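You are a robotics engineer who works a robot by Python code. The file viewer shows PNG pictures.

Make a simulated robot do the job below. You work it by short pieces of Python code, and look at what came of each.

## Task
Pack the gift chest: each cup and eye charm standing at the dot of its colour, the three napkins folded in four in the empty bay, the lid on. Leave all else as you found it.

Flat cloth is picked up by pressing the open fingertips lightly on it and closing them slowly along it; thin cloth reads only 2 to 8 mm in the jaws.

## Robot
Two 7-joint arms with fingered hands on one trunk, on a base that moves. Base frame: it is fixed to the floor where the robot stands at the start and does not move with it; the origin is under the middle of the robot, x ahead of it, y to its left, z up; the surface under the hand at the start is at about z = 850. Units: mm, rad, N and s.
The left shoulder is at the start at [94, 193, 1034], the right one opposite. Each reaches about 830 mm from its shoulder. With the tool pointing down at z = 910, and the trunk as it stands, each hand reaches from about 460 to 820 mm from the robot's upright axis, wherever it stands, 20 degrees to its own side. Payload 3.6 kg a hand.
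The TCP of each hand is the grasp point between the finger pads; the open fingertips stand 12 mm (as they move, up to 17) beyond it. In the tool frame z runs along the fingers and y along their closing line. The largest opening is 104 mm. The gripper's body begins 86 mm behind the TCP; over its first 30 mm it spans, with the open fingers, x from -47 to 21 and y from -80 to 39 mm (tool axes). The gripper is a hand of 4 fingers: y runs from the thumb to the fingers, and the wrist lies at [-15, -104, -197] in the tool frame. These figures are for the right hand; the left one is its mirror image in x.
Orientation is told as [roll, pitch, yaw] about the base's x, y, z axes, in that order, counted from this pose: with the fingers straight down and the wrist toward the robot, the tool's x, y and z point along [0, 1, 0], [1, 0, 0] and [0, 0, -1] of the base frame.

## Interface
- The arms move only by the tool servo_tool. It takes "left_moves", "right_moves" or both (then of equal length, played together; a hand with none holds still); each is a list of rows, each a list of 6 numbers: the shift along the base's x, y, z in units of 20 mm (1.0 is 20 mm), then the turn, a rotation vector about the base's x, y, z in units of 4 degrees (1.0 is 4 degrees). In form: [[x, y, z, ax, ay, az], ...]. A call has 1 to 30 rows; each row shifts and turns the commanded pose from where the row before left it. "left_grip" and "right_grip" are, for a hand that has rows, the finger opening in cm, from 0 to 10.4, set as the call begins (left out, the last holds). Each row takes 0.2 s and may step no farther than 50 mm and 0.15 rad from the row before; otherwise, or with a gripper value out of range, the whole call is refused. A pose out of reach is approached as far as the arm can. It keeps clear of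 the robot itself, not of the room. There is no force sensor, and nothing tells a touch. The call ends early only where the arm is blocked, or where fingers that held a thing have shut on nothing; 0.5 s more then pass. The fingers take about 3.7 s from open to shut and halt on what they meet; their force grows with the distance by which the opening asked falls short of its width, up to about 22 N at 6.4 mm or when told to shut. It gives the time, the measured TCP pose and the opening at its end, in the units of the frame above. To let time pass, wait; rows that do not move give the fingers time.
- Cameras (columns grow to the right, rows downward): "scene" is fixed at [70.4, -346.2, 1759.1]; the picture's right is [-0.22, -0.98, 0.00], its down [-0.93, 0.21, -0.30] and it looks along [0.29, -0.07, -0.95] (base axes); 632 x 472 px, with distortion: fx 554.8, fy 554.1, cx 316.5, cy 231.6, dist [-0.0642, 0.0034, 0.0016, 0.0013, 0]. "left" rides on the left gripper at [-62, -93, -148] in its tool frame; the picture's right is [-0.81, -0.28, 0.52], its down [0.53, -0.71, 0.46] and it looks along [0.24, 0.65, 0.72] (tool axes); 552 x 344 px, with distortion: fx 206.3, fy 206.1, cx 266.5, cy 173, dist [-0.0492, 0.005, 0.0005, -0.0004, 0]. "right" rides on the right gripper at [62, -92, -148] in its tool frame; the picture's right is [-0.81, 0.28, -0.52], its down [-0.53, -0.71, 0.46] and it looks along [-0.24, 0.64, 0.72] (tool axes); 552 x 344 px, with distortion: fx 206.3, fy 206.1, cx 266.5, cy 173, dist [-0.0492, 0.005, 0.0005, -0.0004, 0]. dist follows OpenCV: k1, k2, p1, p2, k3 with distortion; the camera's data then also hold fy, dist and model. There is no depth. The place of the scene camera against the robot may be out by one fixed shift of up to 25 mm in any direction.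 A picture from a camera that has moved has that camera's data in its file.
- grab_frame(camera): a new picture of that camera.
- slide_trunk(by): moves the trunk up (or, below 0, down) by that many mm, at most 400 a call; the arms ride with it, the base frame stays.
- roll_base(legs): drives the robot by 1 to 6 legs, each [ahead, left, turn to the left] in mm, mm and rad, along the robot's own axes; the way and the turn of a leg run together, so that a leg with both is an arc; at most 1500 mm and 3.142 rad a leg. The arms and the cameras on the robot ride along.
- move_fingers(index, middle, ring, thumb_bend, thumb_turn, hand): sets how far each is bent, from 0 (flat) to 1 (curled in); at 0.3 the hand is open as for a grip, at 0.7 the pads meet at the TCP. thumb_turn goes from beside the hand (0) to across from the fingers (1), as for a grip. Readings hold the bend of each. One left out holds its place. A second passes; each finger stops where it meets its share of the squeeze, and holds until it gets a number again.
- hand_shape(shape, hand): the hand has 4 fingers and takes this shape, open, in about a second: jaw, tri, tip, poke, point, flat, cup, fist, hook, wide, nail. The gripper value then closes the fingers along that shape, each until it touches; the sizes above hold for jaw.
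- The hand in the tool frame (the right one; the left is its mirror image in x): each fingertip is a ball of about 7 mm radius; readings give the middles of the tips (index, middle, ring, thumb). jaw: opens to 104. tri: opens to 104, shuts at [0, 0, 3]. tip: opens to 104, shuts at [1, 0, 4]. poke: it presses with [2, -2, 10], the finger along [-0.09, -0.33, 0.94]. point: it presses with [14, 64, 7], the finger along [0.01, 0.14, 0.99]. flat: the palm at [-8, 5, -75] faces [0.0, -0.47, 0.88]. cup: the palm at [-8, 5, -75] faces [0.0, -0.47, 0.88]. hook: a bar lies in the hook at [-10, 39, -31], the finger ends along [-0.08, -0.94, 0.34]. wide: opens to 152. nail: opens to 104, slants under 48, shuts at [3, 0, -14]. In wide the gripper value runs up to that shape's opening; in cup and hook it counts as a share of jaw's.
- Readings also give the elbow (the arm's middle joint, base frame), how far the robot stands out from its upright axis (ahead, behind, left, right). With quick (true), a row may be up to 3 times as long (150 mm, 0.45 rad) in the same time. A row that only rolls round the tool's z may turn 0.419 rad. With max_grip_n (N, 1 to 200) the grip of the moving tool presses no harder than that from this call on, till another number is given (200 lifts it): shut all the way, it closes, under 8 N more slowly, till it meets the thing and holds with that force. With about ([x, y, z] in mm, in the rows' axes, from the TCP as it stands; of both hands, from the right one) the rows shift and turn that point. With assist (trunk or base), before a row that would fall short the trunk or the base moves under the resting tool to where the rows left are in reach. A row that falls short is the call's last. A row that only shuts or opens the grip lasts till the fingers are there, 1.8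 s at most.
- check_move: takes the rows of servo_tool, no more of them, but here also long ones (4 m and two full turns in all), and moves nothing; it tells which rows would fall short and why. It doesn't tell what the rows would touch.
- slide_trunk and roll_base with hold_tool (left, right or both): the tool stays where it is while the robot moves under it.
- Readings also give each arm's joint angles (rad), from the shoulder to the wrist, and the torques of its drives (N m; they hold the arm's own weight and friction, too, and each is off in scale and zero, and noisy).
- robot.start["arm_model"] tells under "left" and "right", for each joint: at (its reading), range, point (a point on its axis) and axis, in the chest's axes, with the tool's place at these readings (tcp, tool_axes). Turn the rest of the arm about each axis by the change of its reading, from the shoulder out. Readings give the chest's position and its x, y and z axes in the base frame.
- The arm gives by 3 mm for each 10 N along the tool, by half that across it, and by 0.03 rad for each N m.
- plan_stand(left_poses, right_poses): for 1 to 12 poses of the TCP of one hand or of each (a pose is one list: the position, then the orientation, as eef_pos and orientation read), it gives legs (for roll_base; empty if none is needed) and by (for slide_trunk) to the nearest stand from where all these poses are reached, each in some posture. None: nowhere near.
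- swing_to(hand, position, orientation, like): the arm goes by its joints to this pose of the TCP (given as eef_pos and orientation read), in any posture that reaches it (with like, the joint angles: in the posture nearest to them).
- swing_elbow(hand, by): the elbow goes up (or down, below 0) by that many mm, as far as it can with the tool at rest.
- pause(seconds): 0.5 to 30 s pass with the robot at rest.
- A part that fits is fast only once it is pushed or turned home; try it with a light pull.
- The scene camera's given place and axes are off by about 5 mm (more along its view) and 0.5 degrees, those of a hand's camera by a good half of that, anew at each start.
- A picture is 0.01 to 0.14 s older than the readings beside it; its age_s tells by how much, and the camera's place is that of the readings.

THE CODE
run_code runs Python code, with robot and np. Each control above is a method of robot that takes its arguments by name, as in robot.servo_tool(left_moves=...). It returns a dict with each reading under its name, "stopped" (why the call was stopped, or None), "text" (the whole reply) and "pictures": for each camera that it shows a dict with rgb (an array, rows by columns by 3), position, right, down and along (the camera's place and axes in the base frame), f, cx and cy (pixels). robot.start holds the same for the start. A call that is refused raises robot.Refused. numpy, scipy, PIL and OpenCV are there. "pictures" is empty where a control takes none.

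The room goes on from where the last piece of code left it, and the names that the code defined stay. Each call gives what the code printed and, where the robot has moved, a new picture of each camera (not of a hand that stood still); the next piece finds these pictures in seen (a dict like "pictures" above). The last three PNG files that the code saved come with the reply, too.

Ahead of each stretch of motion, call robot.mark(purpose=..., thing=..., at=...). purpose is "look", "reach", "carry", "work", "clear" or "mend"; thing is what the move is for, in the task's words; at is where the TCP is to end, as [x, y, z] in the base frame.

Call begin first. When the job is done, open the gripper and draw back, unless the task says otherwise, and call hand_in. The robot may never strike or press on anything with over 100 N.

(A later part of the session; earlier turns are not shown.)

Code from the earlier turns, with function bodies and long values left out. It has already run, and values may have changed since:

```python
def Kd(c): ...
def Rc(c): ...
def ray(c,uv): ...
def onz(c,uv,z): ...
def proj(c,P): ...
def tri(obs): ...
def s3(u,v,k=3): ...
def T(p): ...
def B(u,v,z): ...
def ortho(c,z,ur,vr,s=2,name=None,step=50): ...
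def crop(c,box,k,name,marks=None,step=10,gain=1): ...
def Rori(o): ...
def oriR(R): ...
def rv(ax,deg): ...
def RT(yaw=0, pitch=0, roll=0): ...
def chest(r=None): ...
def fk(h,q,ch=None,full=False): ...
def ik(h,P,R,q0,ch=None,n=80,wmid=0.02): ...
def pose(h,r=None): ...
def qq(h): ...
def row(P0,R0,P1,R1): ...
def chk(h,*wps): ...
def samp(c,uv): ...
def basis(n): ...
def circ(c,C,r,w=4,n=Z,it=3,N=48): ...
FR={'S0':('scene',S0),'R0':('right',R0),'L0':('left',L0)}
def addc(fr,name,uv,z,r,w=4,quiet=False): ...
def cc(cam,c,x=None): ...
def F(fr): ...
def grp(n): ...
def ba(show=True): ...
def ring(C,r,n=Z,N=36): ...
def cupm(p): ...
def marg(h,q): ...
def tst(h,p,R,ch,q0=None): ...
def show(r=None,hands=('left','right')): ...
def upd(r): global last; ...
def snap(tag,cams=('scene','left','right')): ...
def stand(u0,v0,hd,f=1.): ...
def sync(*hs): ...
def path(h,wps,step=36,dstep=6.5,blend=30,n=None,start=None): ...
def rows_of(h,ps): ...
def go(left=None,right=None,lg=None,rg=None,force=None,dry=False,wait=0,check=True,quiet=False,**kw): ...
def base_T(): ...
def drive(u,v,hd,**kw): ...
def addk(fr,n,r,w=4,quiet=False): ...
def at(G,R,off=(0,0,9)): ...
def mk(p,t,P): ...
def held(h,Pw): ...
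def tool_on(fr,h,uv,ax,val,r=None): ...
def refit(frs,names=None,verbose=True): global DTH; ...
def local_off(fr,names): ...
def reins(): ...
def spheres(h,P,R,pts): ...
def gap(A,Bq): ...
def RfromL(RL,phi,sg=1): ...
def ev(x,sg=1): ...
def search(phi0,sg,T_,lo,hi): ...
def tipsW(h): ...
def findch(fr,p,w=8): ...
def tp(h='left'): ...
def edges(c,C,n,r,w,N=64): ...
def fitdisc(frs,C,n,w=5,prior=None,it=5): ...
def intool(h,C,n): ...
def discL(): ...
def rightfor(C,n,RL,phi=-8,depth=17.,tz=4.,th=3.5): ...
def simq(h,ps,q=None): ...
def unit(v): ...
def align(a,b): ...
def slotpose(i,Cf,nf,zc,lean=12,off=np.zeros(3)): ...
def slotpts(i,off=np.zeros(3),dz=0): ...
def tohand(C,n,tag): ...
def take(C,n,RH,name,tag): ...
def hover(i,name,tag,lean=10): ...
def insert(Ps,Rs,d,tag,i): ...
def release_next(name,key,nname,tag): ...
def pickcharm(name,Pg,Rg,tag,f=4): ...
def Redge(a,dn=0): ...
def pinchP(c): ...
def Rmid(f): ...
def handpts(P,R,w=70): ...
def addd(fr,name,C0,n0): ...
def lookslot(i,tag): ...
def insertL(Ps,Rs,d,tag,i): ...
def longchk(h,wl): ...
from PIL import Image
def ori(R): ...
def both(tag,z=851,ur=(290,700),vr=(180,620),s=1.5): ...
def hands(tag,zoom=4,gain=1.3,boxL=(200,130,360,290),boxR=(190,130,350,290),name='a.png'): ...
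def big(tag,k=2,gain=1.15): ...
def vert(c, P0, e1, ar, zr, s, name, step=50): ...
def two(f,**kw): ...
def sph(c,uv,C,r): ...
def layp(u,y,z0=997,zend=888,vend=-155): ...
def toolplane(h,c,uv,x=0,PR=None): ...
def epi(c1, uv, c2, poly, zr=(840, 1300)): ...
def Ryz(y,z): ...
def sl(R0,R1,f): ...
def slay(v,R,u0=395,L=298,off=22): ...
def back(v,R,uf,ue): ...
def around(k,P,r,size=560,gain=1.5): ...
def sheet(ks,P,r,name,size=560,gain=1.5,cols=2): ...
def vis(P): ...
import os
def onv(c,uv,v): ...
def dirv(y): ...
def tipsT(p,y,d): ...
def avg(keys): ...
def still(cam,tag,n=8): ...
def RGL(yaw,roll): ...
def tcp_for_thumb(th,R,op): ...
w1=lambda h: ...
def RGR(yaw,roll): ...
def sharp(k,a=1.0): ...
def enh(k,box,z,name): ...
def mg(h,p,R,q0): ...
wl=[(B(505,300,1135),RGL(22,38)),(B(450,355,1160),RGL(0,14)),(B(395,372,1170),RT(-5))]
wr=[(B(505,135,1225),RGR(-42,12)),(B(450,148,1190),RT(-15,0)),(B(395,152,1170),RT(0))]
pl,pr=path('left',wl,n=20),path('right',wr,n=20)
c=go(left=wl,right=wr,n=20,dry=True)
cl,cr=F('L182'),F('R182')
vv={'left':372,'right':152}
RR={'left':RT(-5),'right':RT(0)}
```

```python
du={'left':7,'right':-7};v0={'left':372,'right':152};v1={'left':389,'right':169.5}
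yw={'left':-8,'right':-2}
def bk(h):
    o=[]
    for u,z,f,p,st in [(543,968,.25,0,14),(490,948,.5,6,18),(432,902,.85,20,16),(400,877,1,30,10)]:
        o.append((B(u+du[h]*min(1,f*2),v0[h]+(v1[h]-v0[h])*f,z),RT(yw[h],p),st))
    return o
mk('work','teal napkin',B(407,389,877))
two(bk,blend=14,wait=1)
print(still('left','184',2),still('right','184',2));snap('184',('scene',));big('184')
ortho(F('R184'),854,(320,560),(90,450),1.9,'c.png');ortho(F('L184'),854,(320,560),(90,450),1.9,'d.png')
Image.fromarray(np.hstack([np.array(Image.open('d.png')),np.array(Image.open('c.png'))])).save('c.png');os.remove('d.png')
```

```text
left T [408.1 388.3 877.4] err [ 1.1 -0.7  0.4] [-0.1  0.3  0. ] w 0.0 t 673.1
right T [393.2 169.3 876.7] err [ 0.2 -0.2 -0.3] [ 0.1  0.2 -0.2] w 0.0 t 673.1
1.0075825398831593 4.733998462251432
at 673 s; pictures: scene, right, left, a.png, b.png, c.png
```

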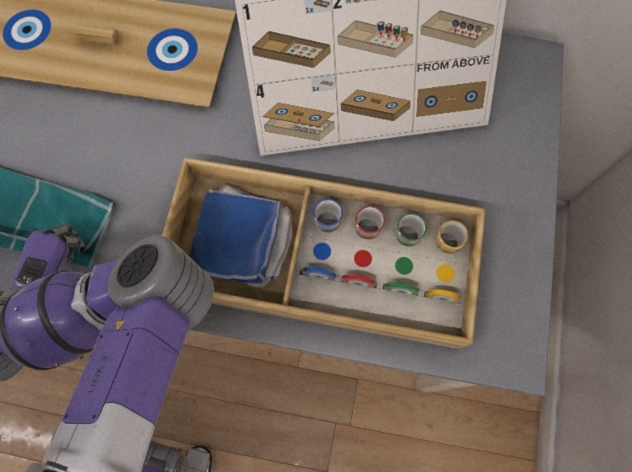

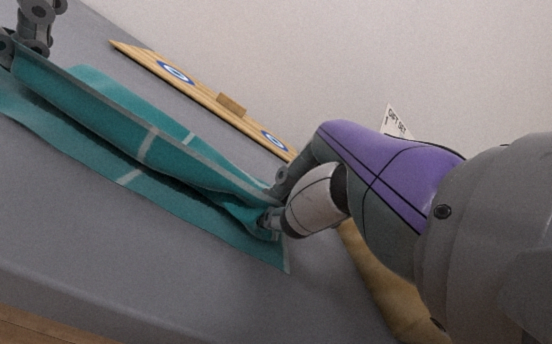

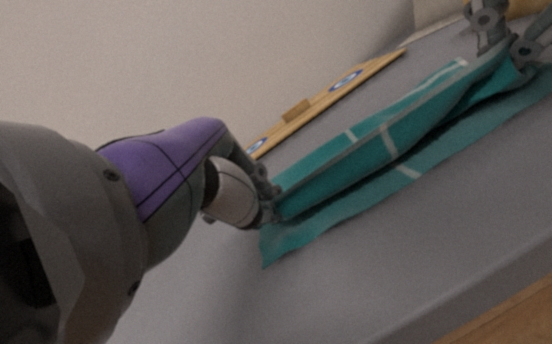

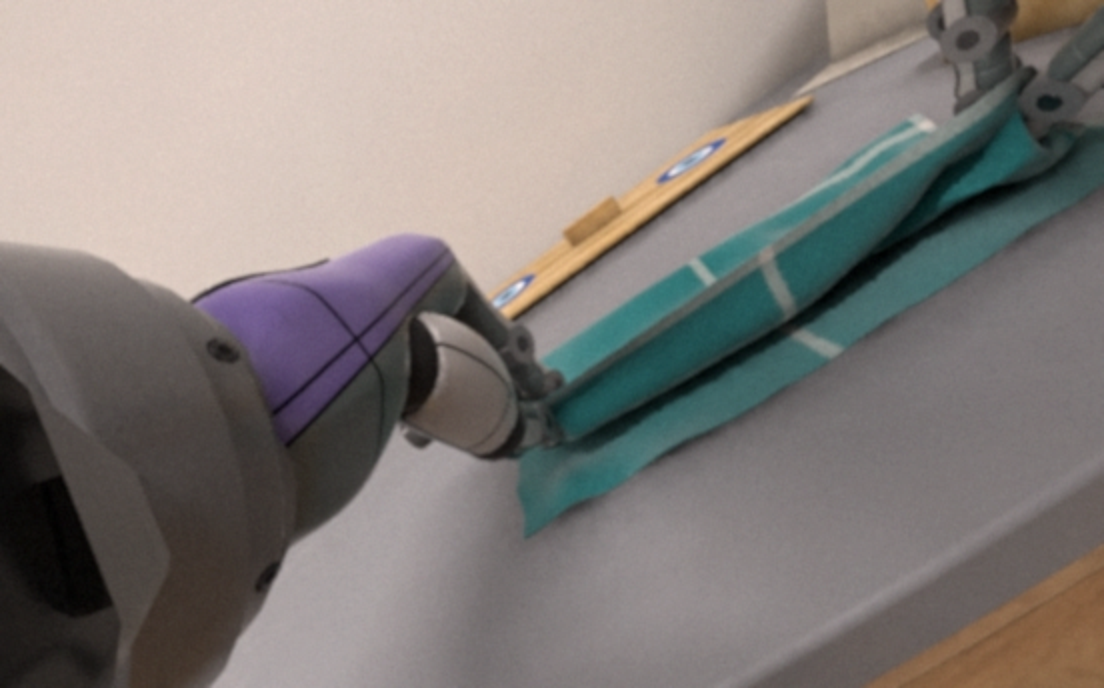

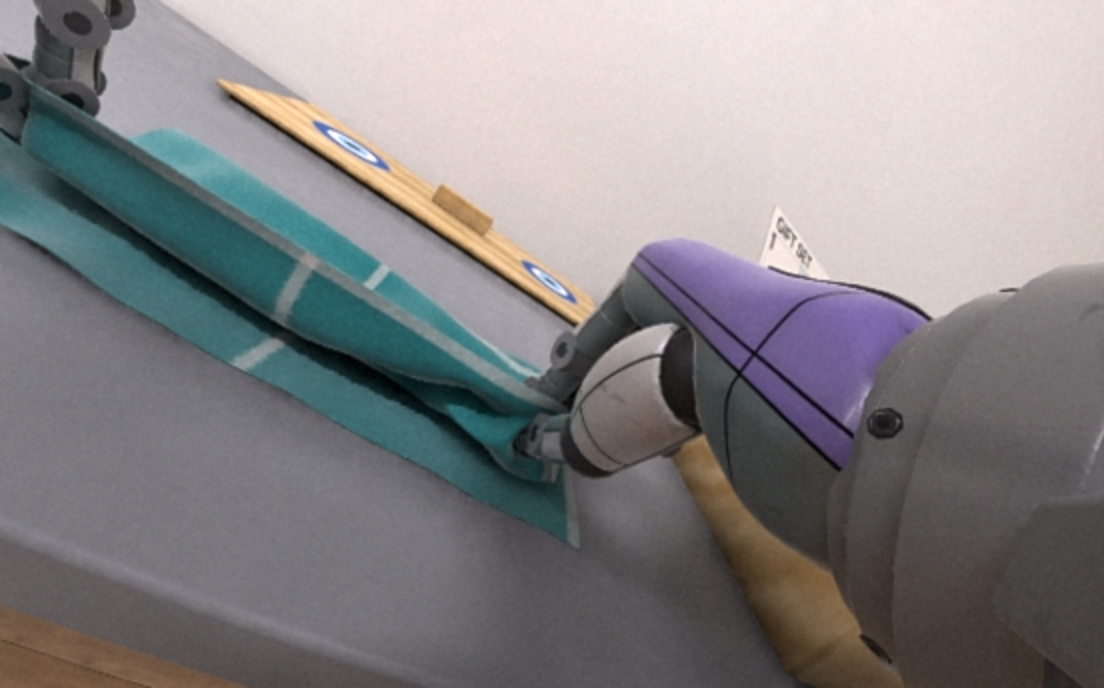

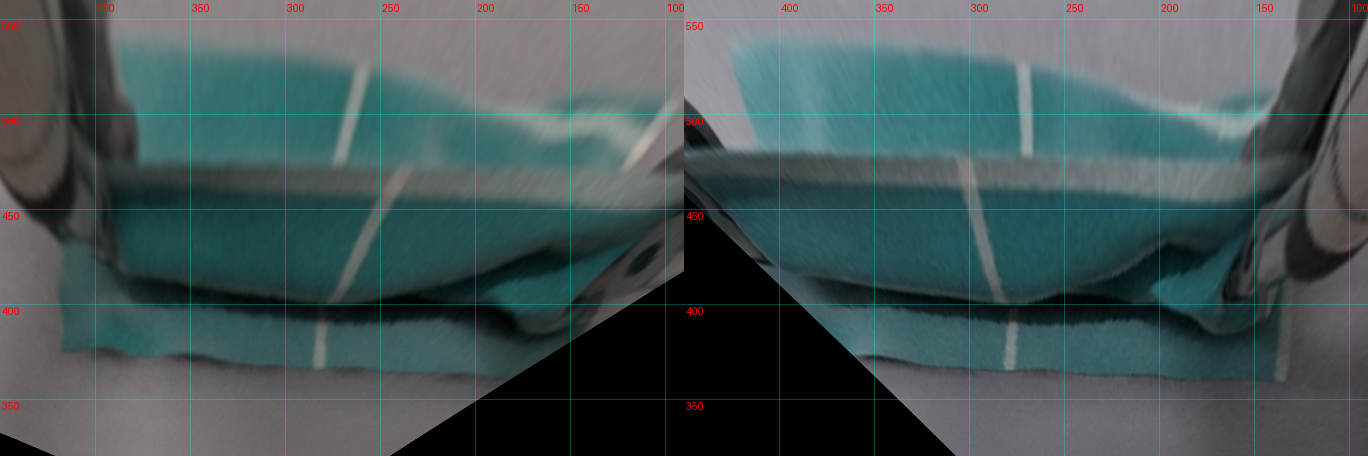

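```python
cl,cr=F('L184'),F('R184')
for nm,a,b in [('held edge',(382,125),(155,128)),('foot',(396,159),(140,163)),('fold',(348,130),(193,133)),('free edge',(419,176),(118,183))]:
    p,e=tri([(cl,a),(cr,b)]);print(nm,T(p),e)
still('scene','184',4);ortho(F('S184'),856,(330,560),(90,330),4,'a.png')
```

```text
held edge [387.1 279.5 892.9] [0.2, 0.2]
foot [391.4 279.1 859.2] [0.1, 0.1]
fold [491.5 267.6 865.5] [0.8, 0.8]
free edge [369.3 280.2 851.3] [0.4, 0.4]
at 673 s; pictures: a.png
```

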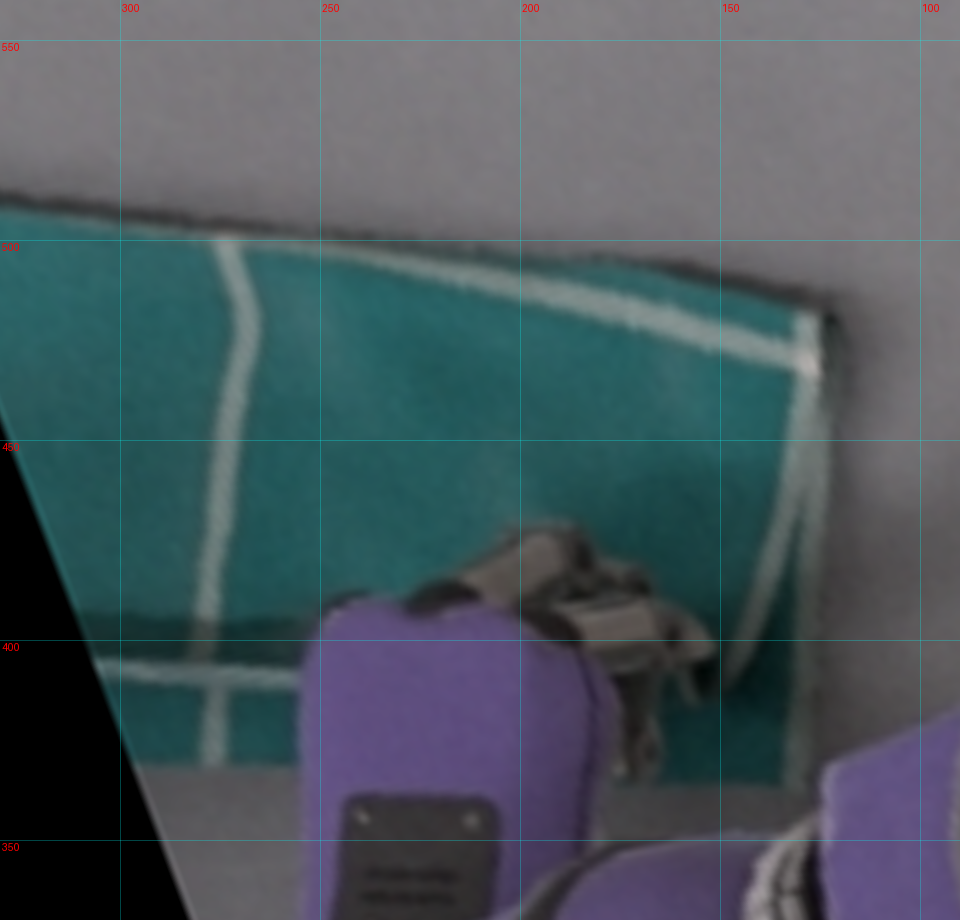

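```python
show()
print(layp(410,-88,905,-135))
big('184')
```

```text
t 673.1 stopped None
left T [408.1 388.3 877.4] rpyT [ -0.3 -29.8  -7.8] w 0.0 tri q [0.342, 1.276, -0.593, 2.21, -0.41, -0.641, 1.564] elbT [  23.5  610.5 1103. ]
   bend [0.7, 0.71, 1.0, 0.7, 1.0] tips [[-11.2, -1.0, 3.0], [8.1, 3.4, 3.9], [26.0, -4.7, -65.6], [1.1, -4.7, 2.7]]
right T [393.2 169.3 876.7] rpyT [  0.  -29.8  -2.2] w 0.0 tri q [1.731, 0.122, -2.122, 2.026, 0.084, -1.881, 2.161] elbT [ 312.3  -79.5 1115. ]
   bend [0.71, 0.71, 1.0, 0.7, 1.0] tips [[7.3, -1.2, 3.4], [-8.2, 1.3, 3.9], [-24.4, -4.1, -65.7], [-2.5, -6.7, 2.9]]
[(array([411.2, -82.1, 917. ]), array([[ 0.9, -0.4,  0. ],
       [-0.4, -0.9,  0. ],
       [ 0. ,  0. , -1. ]]), 24), (array([ 400.1, -107.8,  905. ]), array([[ 0.9, -0.4,  0. ],
       [-0.4, -0.9,  0. ],
       [ 0. ,  0. , -1. ]]), 18), (array([ 372.3, -172. ,  905. ]), array([[ 0.9, -0.4,  0. ],
       [-0.4, -0.9,  0. ],
       [ 0. ,  0. , -1. ]]), 18), (array([ 348.5, -227.1,  975. ]), array([[ 0.9, -0.4,  0. ],
       [-0.4, -0.9,  0. ],
       [ 0. ,  0. , -1. ]]), 18), (array([ 329.4, -271.1,  938. ]), array([[ 0.9, -0.4,  0. ],
       [-0.4, -0.9,  0. ],
       [ 0. ,  0. , -1. ]]), 16), (array([ 318.7, -295.9, -118. ]), array([[ 0.9, -0.4,  0. ],
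       [-0.4, -0.9,  0. ],
       [ 0. ,  0. , -1. ]]), 14), (array([ 314.7, -305.1, -135. ]), array([[ 0.9, -0.4,  0. ],
       [-0.4, -0.9,  0. ],
       [ 0. ,  0. , -1. ]]), 10)]
at 673 s; pictures: a.png, b.png
```

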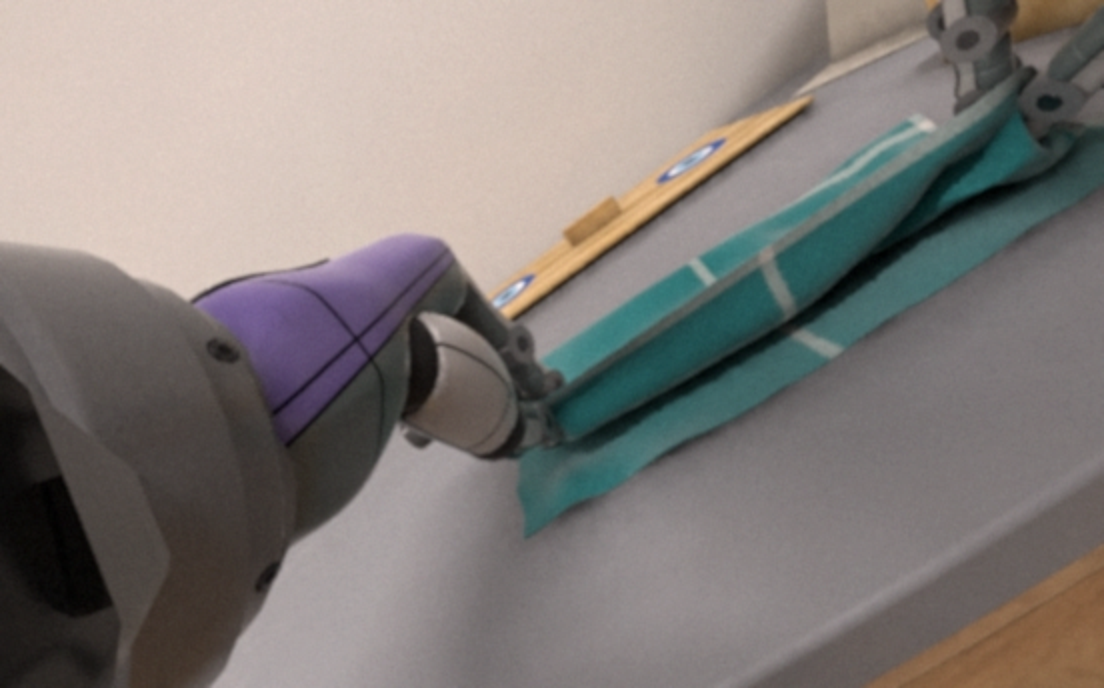

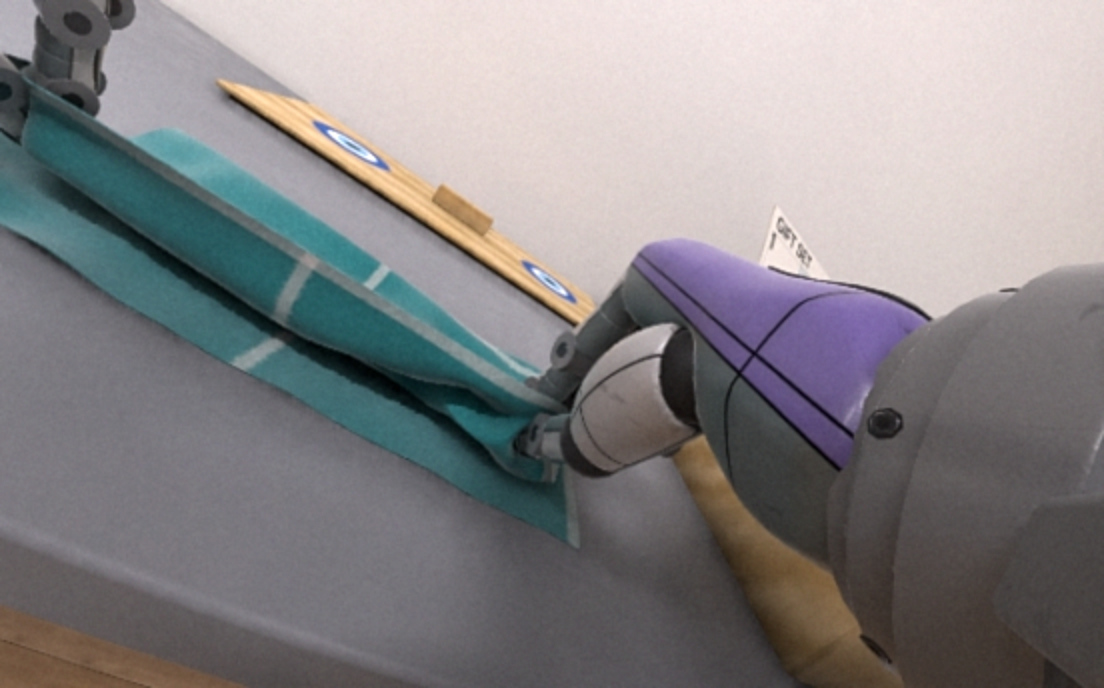

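```python
mk('clear','teal napkin',B(368,393,876))
def rel(h):
    if h=='left': u,v,y,s=407,389,-8,1
    else: u,v,y,s=393,169.5,-2,-1
    return [(B(u-14,v+s*1.5-1,876),RT(y,27),8),(B(u-39,v+s*4-2.5,876),RT(y,22),9)]
two(rel,lg=30,rg=30)
snap('185');still('left','185',4);still('right','185',4);big('185')
```

```text
left T [369.5 391.  876.7] err [1.5 0.5 0.7] [-0.2  0.1  0.1] w 29.4 t 674.6
right T [354.7 163.  875.2] err [ 0.7 -0.  -0.8] [-0.1 -0.1 -0. ] w 31.3 t 674.6
at 675 s; pictures: scene, right, left, a.png, b.png
```

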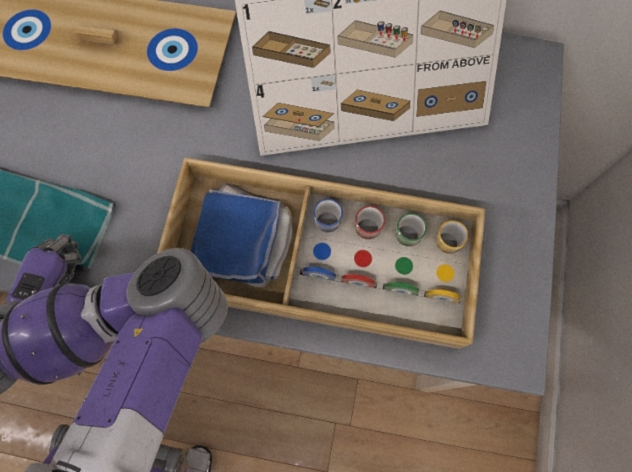

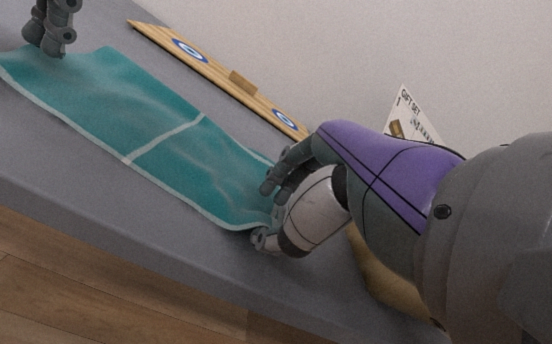

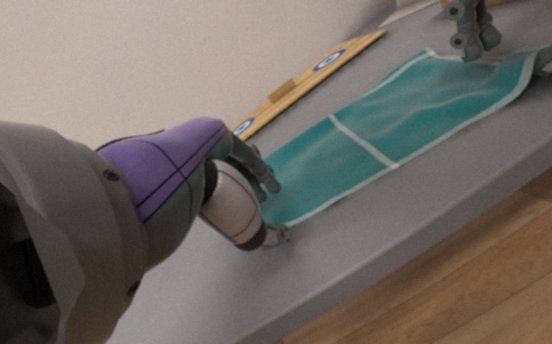

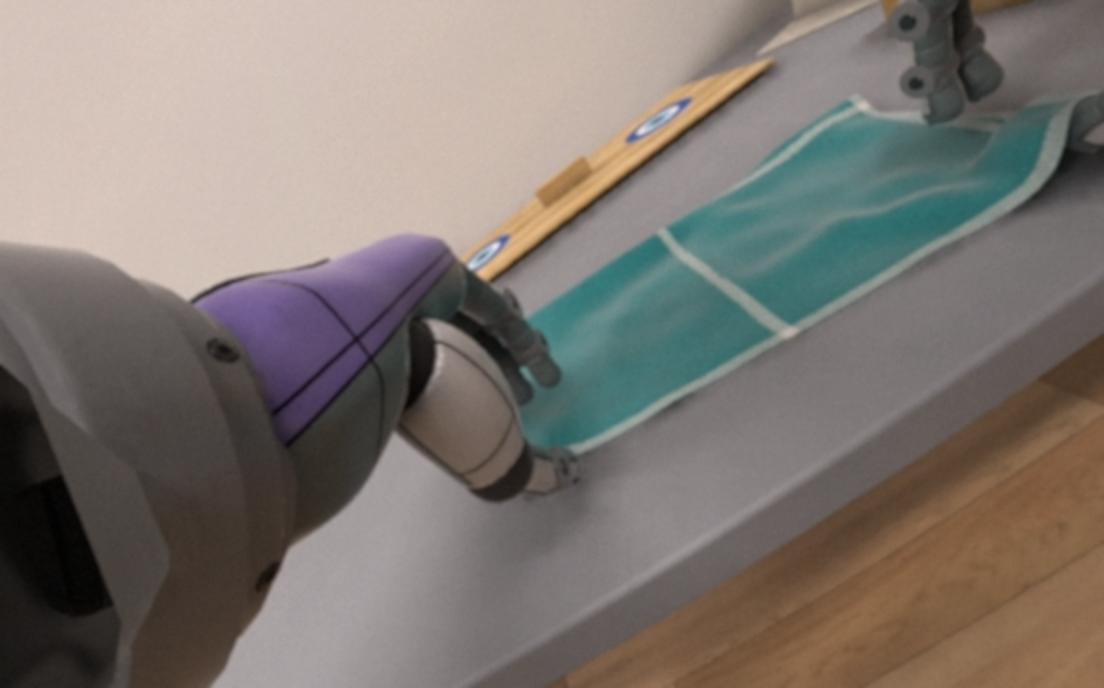

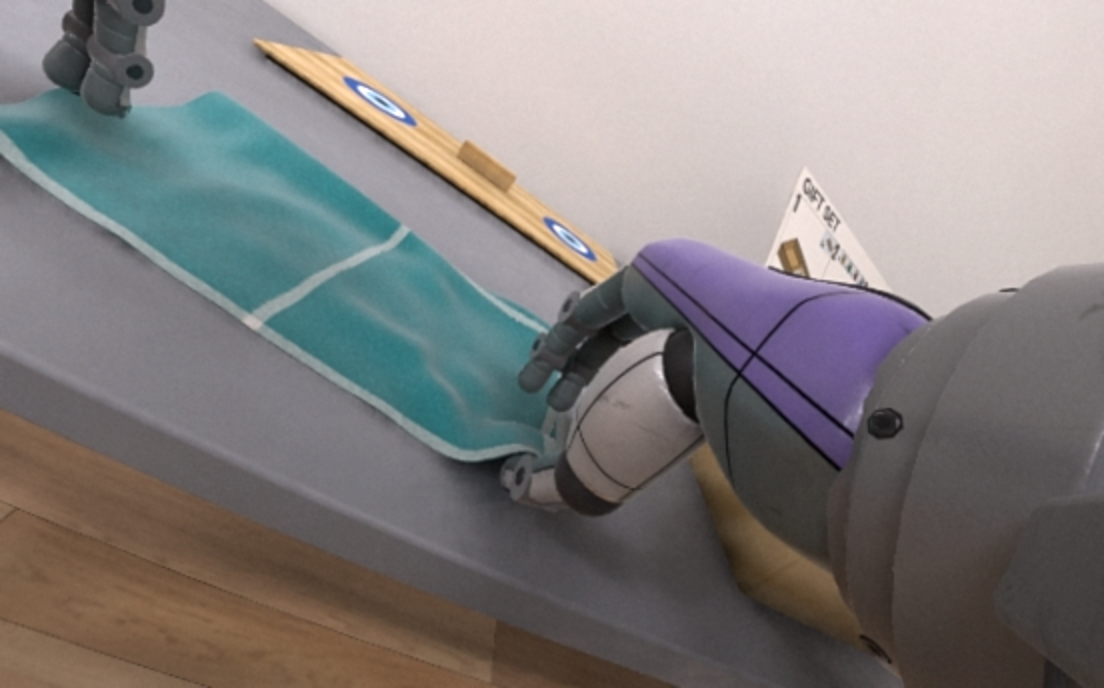

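```python
mk('clear','teal napkin',B(338,165,915))
go(left=[(B(360,391,882),RT(-8,15),8),(B(357,388,915),RT(-12,5),12)],right=[(B(339,163,880),RT(-2,14),8),(B(336,165,915),RT(2,5),12)],lg=56,rg=56)
snap('186');still('left','186',4);still('right','186',4);big('186')
a=ortho(F('L186'),856,(310,560),(90,460),2.5,'c.png')
```

```text
left T [358.  388.3 915.7] err [1.  0.3 0.7] [0.  0.  0.1] w 55.4 t 676.5
right T [336.6 164.5 914.8] err [ 0.6 -0.5 -0.2] [-0.2  0.2 -0.1] w 55.7 t 676.5
at 676 s; pictures: scene, right, left, a.png, b.png, c.png
```

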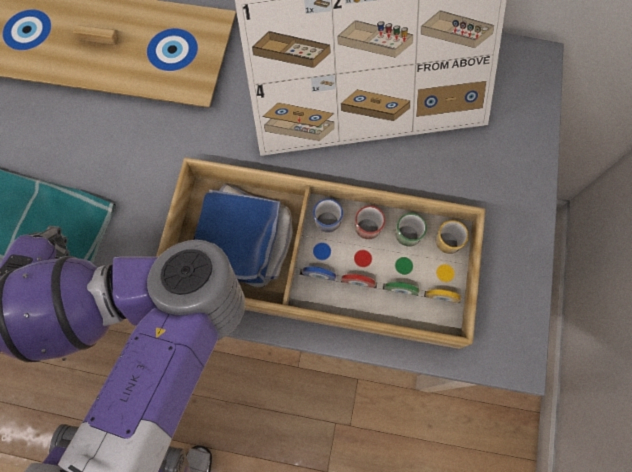

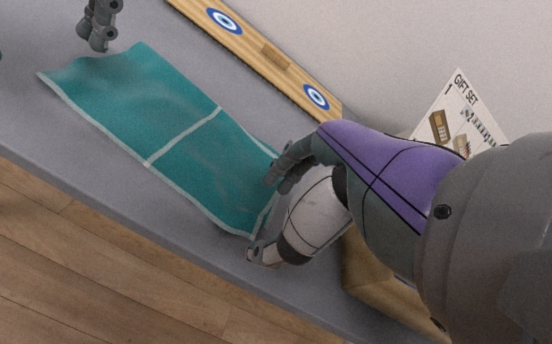

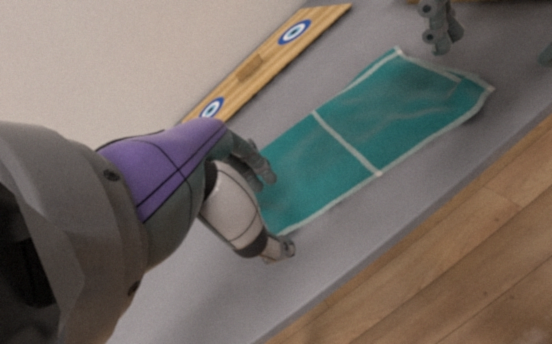

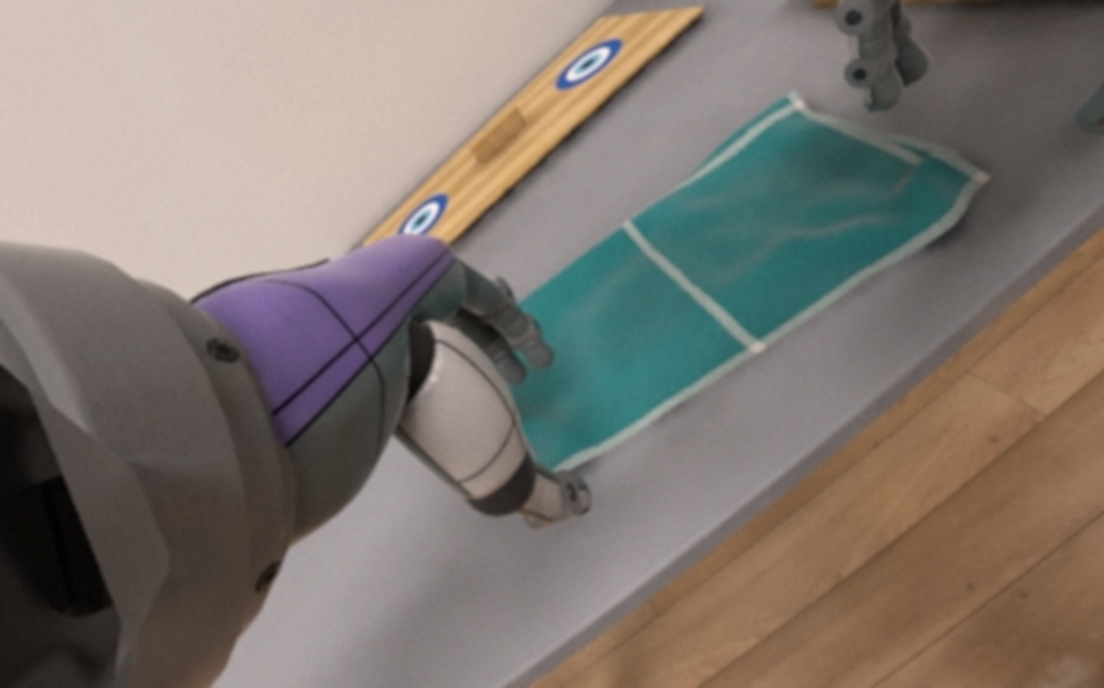

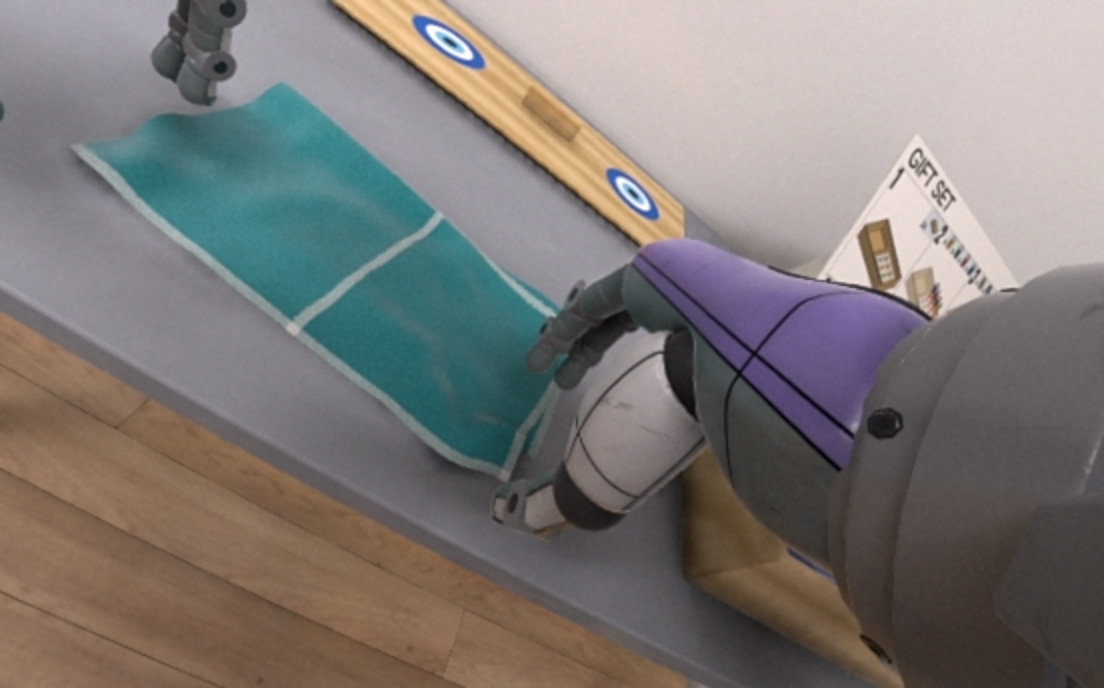

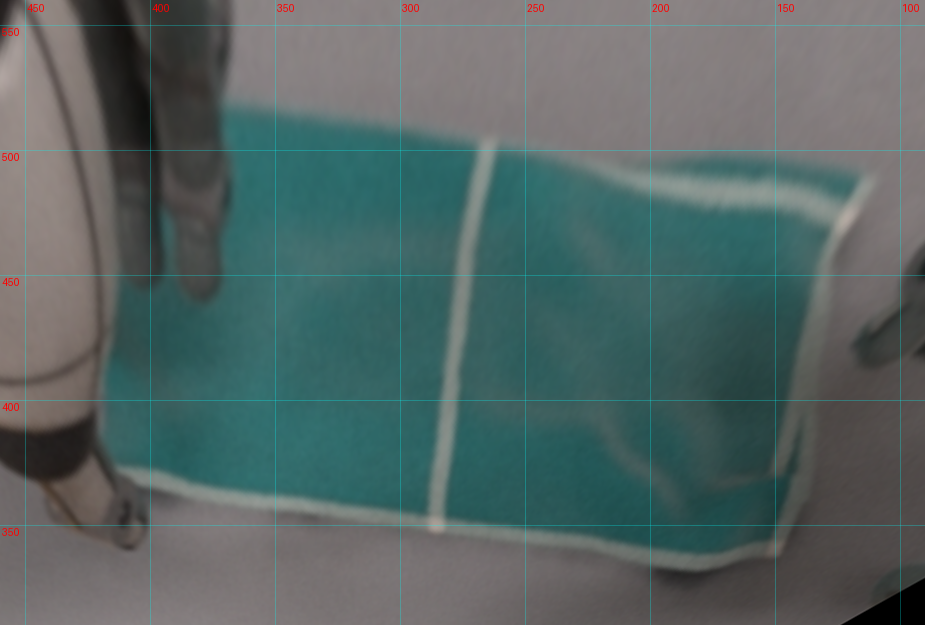

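```python
a=ortho(F('R186'),856,(310,560),(90,460),2.5,'c.png')
crop(FR['L186'][1],(380,30,510,150),8,'a.png',gain=1.3)
crop(FR['R186'][1],(200,150,300,250),9,'b.png',gain=1.3)
```

```text
at 676 s; pictures: c.png, a.png, b.png
```

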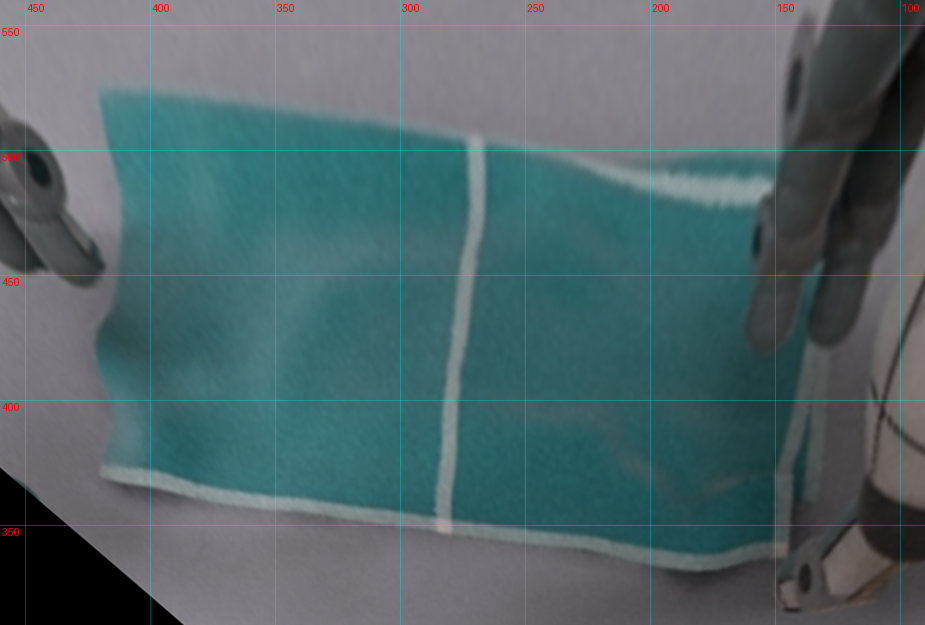

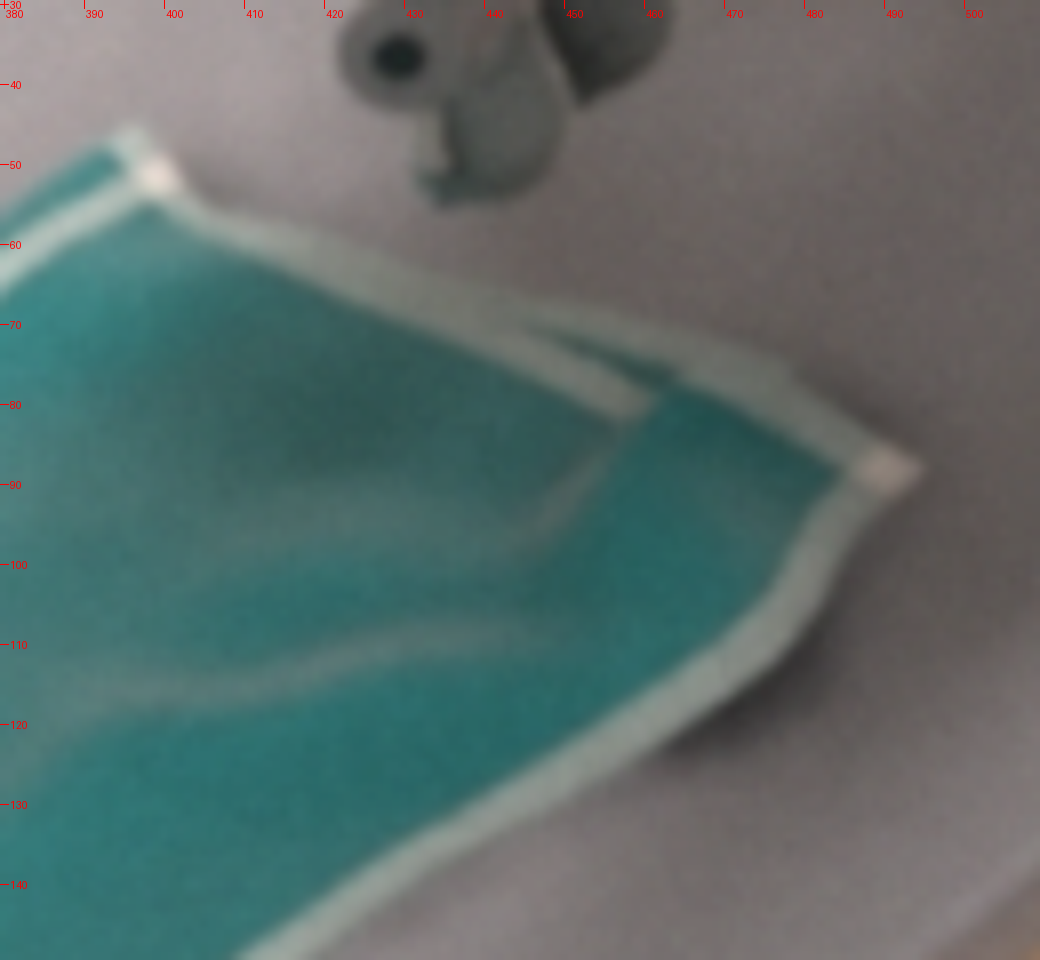

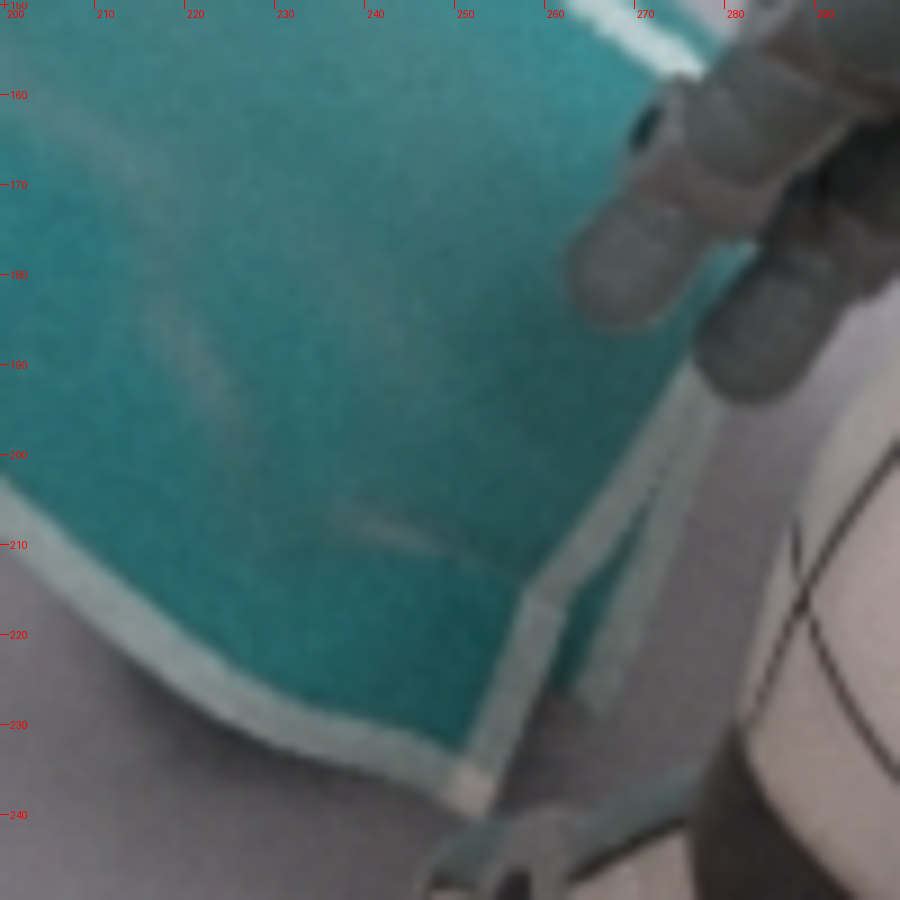

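```python
for nm,a,b in (('TR',(493,88),(252.5,240)),('stripe near',(379.5,175),(145,165.5)),('stripe far',(313.5,111.5),(220.5,106))):
    r=tri([(F('L186'),a),(F('R186'),b)]);print(nm,r if not isinstance(r,tuple) else (T(r[0]),r[1:]))
print('BR',T(onz(F('R186'),(266,229),853)))
WL=[(B(378,322,905),RT(-62)),(B(388,280,885),RT(-94)),(B(388,279,859.5),RT(-94),9)]
WR=[(B(468,203,908),RT(50)),(B(489.5,268,885),RT(85)),(B(489.5,270,859.5),RT(85),9)]
go(left=WL,right=WR,dry=True,blend=15)
```

```text
TR (array([341.3, 143.9, 850.7]), ([0.4, 0.3],))
stripe near (array([351.7, 284.1, 849. ]), ([0.1, 0.1],))
stripe far (array([490.9, 267.7, 865.3]), ([1.2, 1.2],))
BR [361.4 132.9 853. ]
17 rows: every row is in reach
left fingertips at the last pose, as now bent (base frame): [[444.0, 75.0, 856.0], [459.0, 67.0, 856.0], [494.0, 96.0, 915.0], [485.0, 134.0, 857.0]]
right fingertips at the last pose, as now bent (base frame): [[566.0, 88.0, 855.0], [581.0, 80.0, 856.0], [576.0, 35.0, 914.0], [540.0, 21.0, 856.0]]
at 676 s; pictures: scene
```

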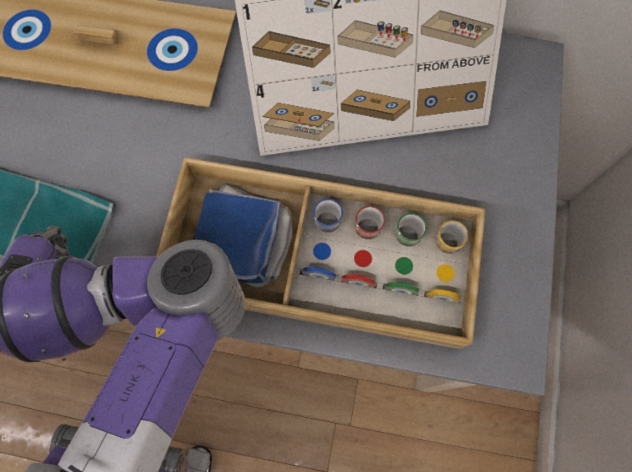

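```python
for sp,rl,rr in ((101,0,0),(97,0,0),(97,4,-4),(97,-4,4),(94,4,-4),(94,-4,4)):
    RL=RT(-94,0,rl);RR=RT(85,0,rr)
    WL=[(B(378,322,905),RT(-62)),(B(388,280,885),RL),(B(388,279,859.5),RL,9)]
    WR=[(B(468,203,908),RT(50)),(B(388+sp,268,885),RR),(B(388+sp,270,859.5),RR,9)]
    print(sp,rl,rr,'tool z L',T(RL[:,2]).round(2),'R',T(RR[:,2]).round(2))
    c=robot.check_move(left_moves=rows_of('left',path('left',WL,n=17,blend=15)),right_moves=rows_of('right',path('right',WR,n=17,blend=15)))
    print('   ',c['text'].split('\n')[0][:300])
```

```text
101 0 0 tool z L [ 0.  0. -1.] R [ 0.  0. -1.]
    every row is in reach
97 0 0 tool z L [ 0.  0. -1.] R [ 0.  0. -1.]
    every row is in reach
97 4 -4 tool z L [ 0.1 -0.  -1. ] R [ 0.1 -0.  -1. ]
    every row is in reach
97 -4 4 tool z L [-0.1  0.  -1. ] R [-0.1  0.  -1. ]
    every row is in reach
94 4 -4 tool z L [ 0.1 -0.  -1. ] R [ 0.1 -0.  -1. ]
    every row is in reach
94 -4 4 tool z L [-0.1  0.  -1. ] R [-0.1  0.  -1. ]
    every row is in reach
at 676 s; pictures: scene
```

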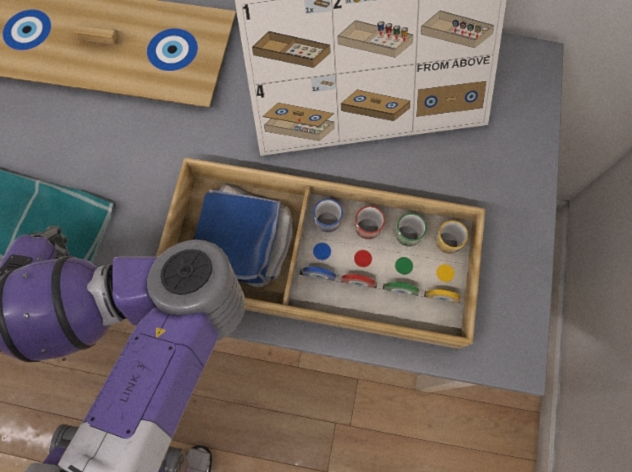

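```python
for sp in (90,80,60):
    RL=RT(-94);RR=RT(85)
    WL=[(B(378,322,905),RT(-62)),(B(388,280,885),RL),(B(388,279,859.5),RL,9)]
    WR=[(B(468,203,908),RT(50)),(B(388+sp,268,885),RR),(B(388+sp,270,859.5),RR,9)]
    c=robot.check_move(left_moves=rows_of('left',path('left',WL,n=17,blend=15)),right_moves=rows_of('right',path('right',WR,n=17,blend=15)))
    print(sp,'   ',c['text'].split('\n')[0][:400])
```

```text
90     every row is in reach
80     every row is in reach
60     every row is in reach
at 676 s; pictures: scene
```

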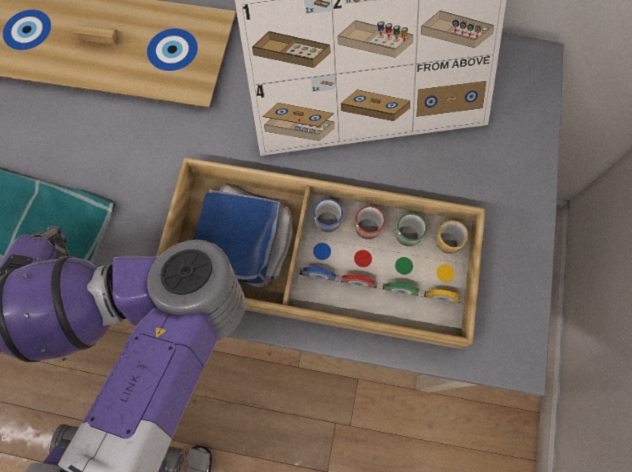

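```python
RLp=RT(-94,0,3);RRp=RT(85,0,3)
WL=[(B(376,322,905),RT(-62)),(B(387,280,885),RLp),(B(388,279,859.5),RLp,9)]
WR=[(B(468,203,908),RT(50)),(B(486.5,268,885),RRp),(B(485.5,270,859.5),RRp,9)]
mk('reach','teal napkin',B(388,279,859.5))
go(left=WL,right=WR,blend=15)
snap('187');still('left','187',4);still('right','187',4);big('187');show()
```

```text
left T [389.5 278.  862.9] err [ 1.5 -1.   3.4] [-0.3  0.   0.1] w 55.2 t 680.4
right T [486.2 270.1 862.2] err [0.7 0.1 2.7] [ 0.2 -0.2  0.2] w 55.7 t 680.4
t 680.4 stopped None
left T [389.5 278.  862.9] rpyT [  3.1  -0.3 -93.9] w 55.2 tri q [1.11, 0.876, -0.855, 1.778, 1.58, -1.241, -1.051] elbT [ 161.3  543.8 1054. ]
   bend [0.49, 0.48, 0.95, 0.48, 1.0] tips [[-8.8, 33.9, 3.4], [7.9, 35.5, 4.2], [25.1, -6.4, -54.8], [0.3, -35.6, 2.9]]
right T [486.2 270.1 862.2] rpyT [ 2.9 -0.2 85.2] w 55.7 tri q [1.73, 0.031, -1.641, 0.939, 1.876, -0.853, -0.752] elbT [ 315.4  -46.6 1125. ]
   bend [0.49, 0.49, 0.95, 0.49, 1.0] tips [[9.0, 34.8, 3.9], [-8.8, 34.1, 2.8], [-25.2, -7.2, -55.3], [-0.4, -37.9, 2.5]]
at 680 s; pictures: scene, right, left, a.png, b.png
```

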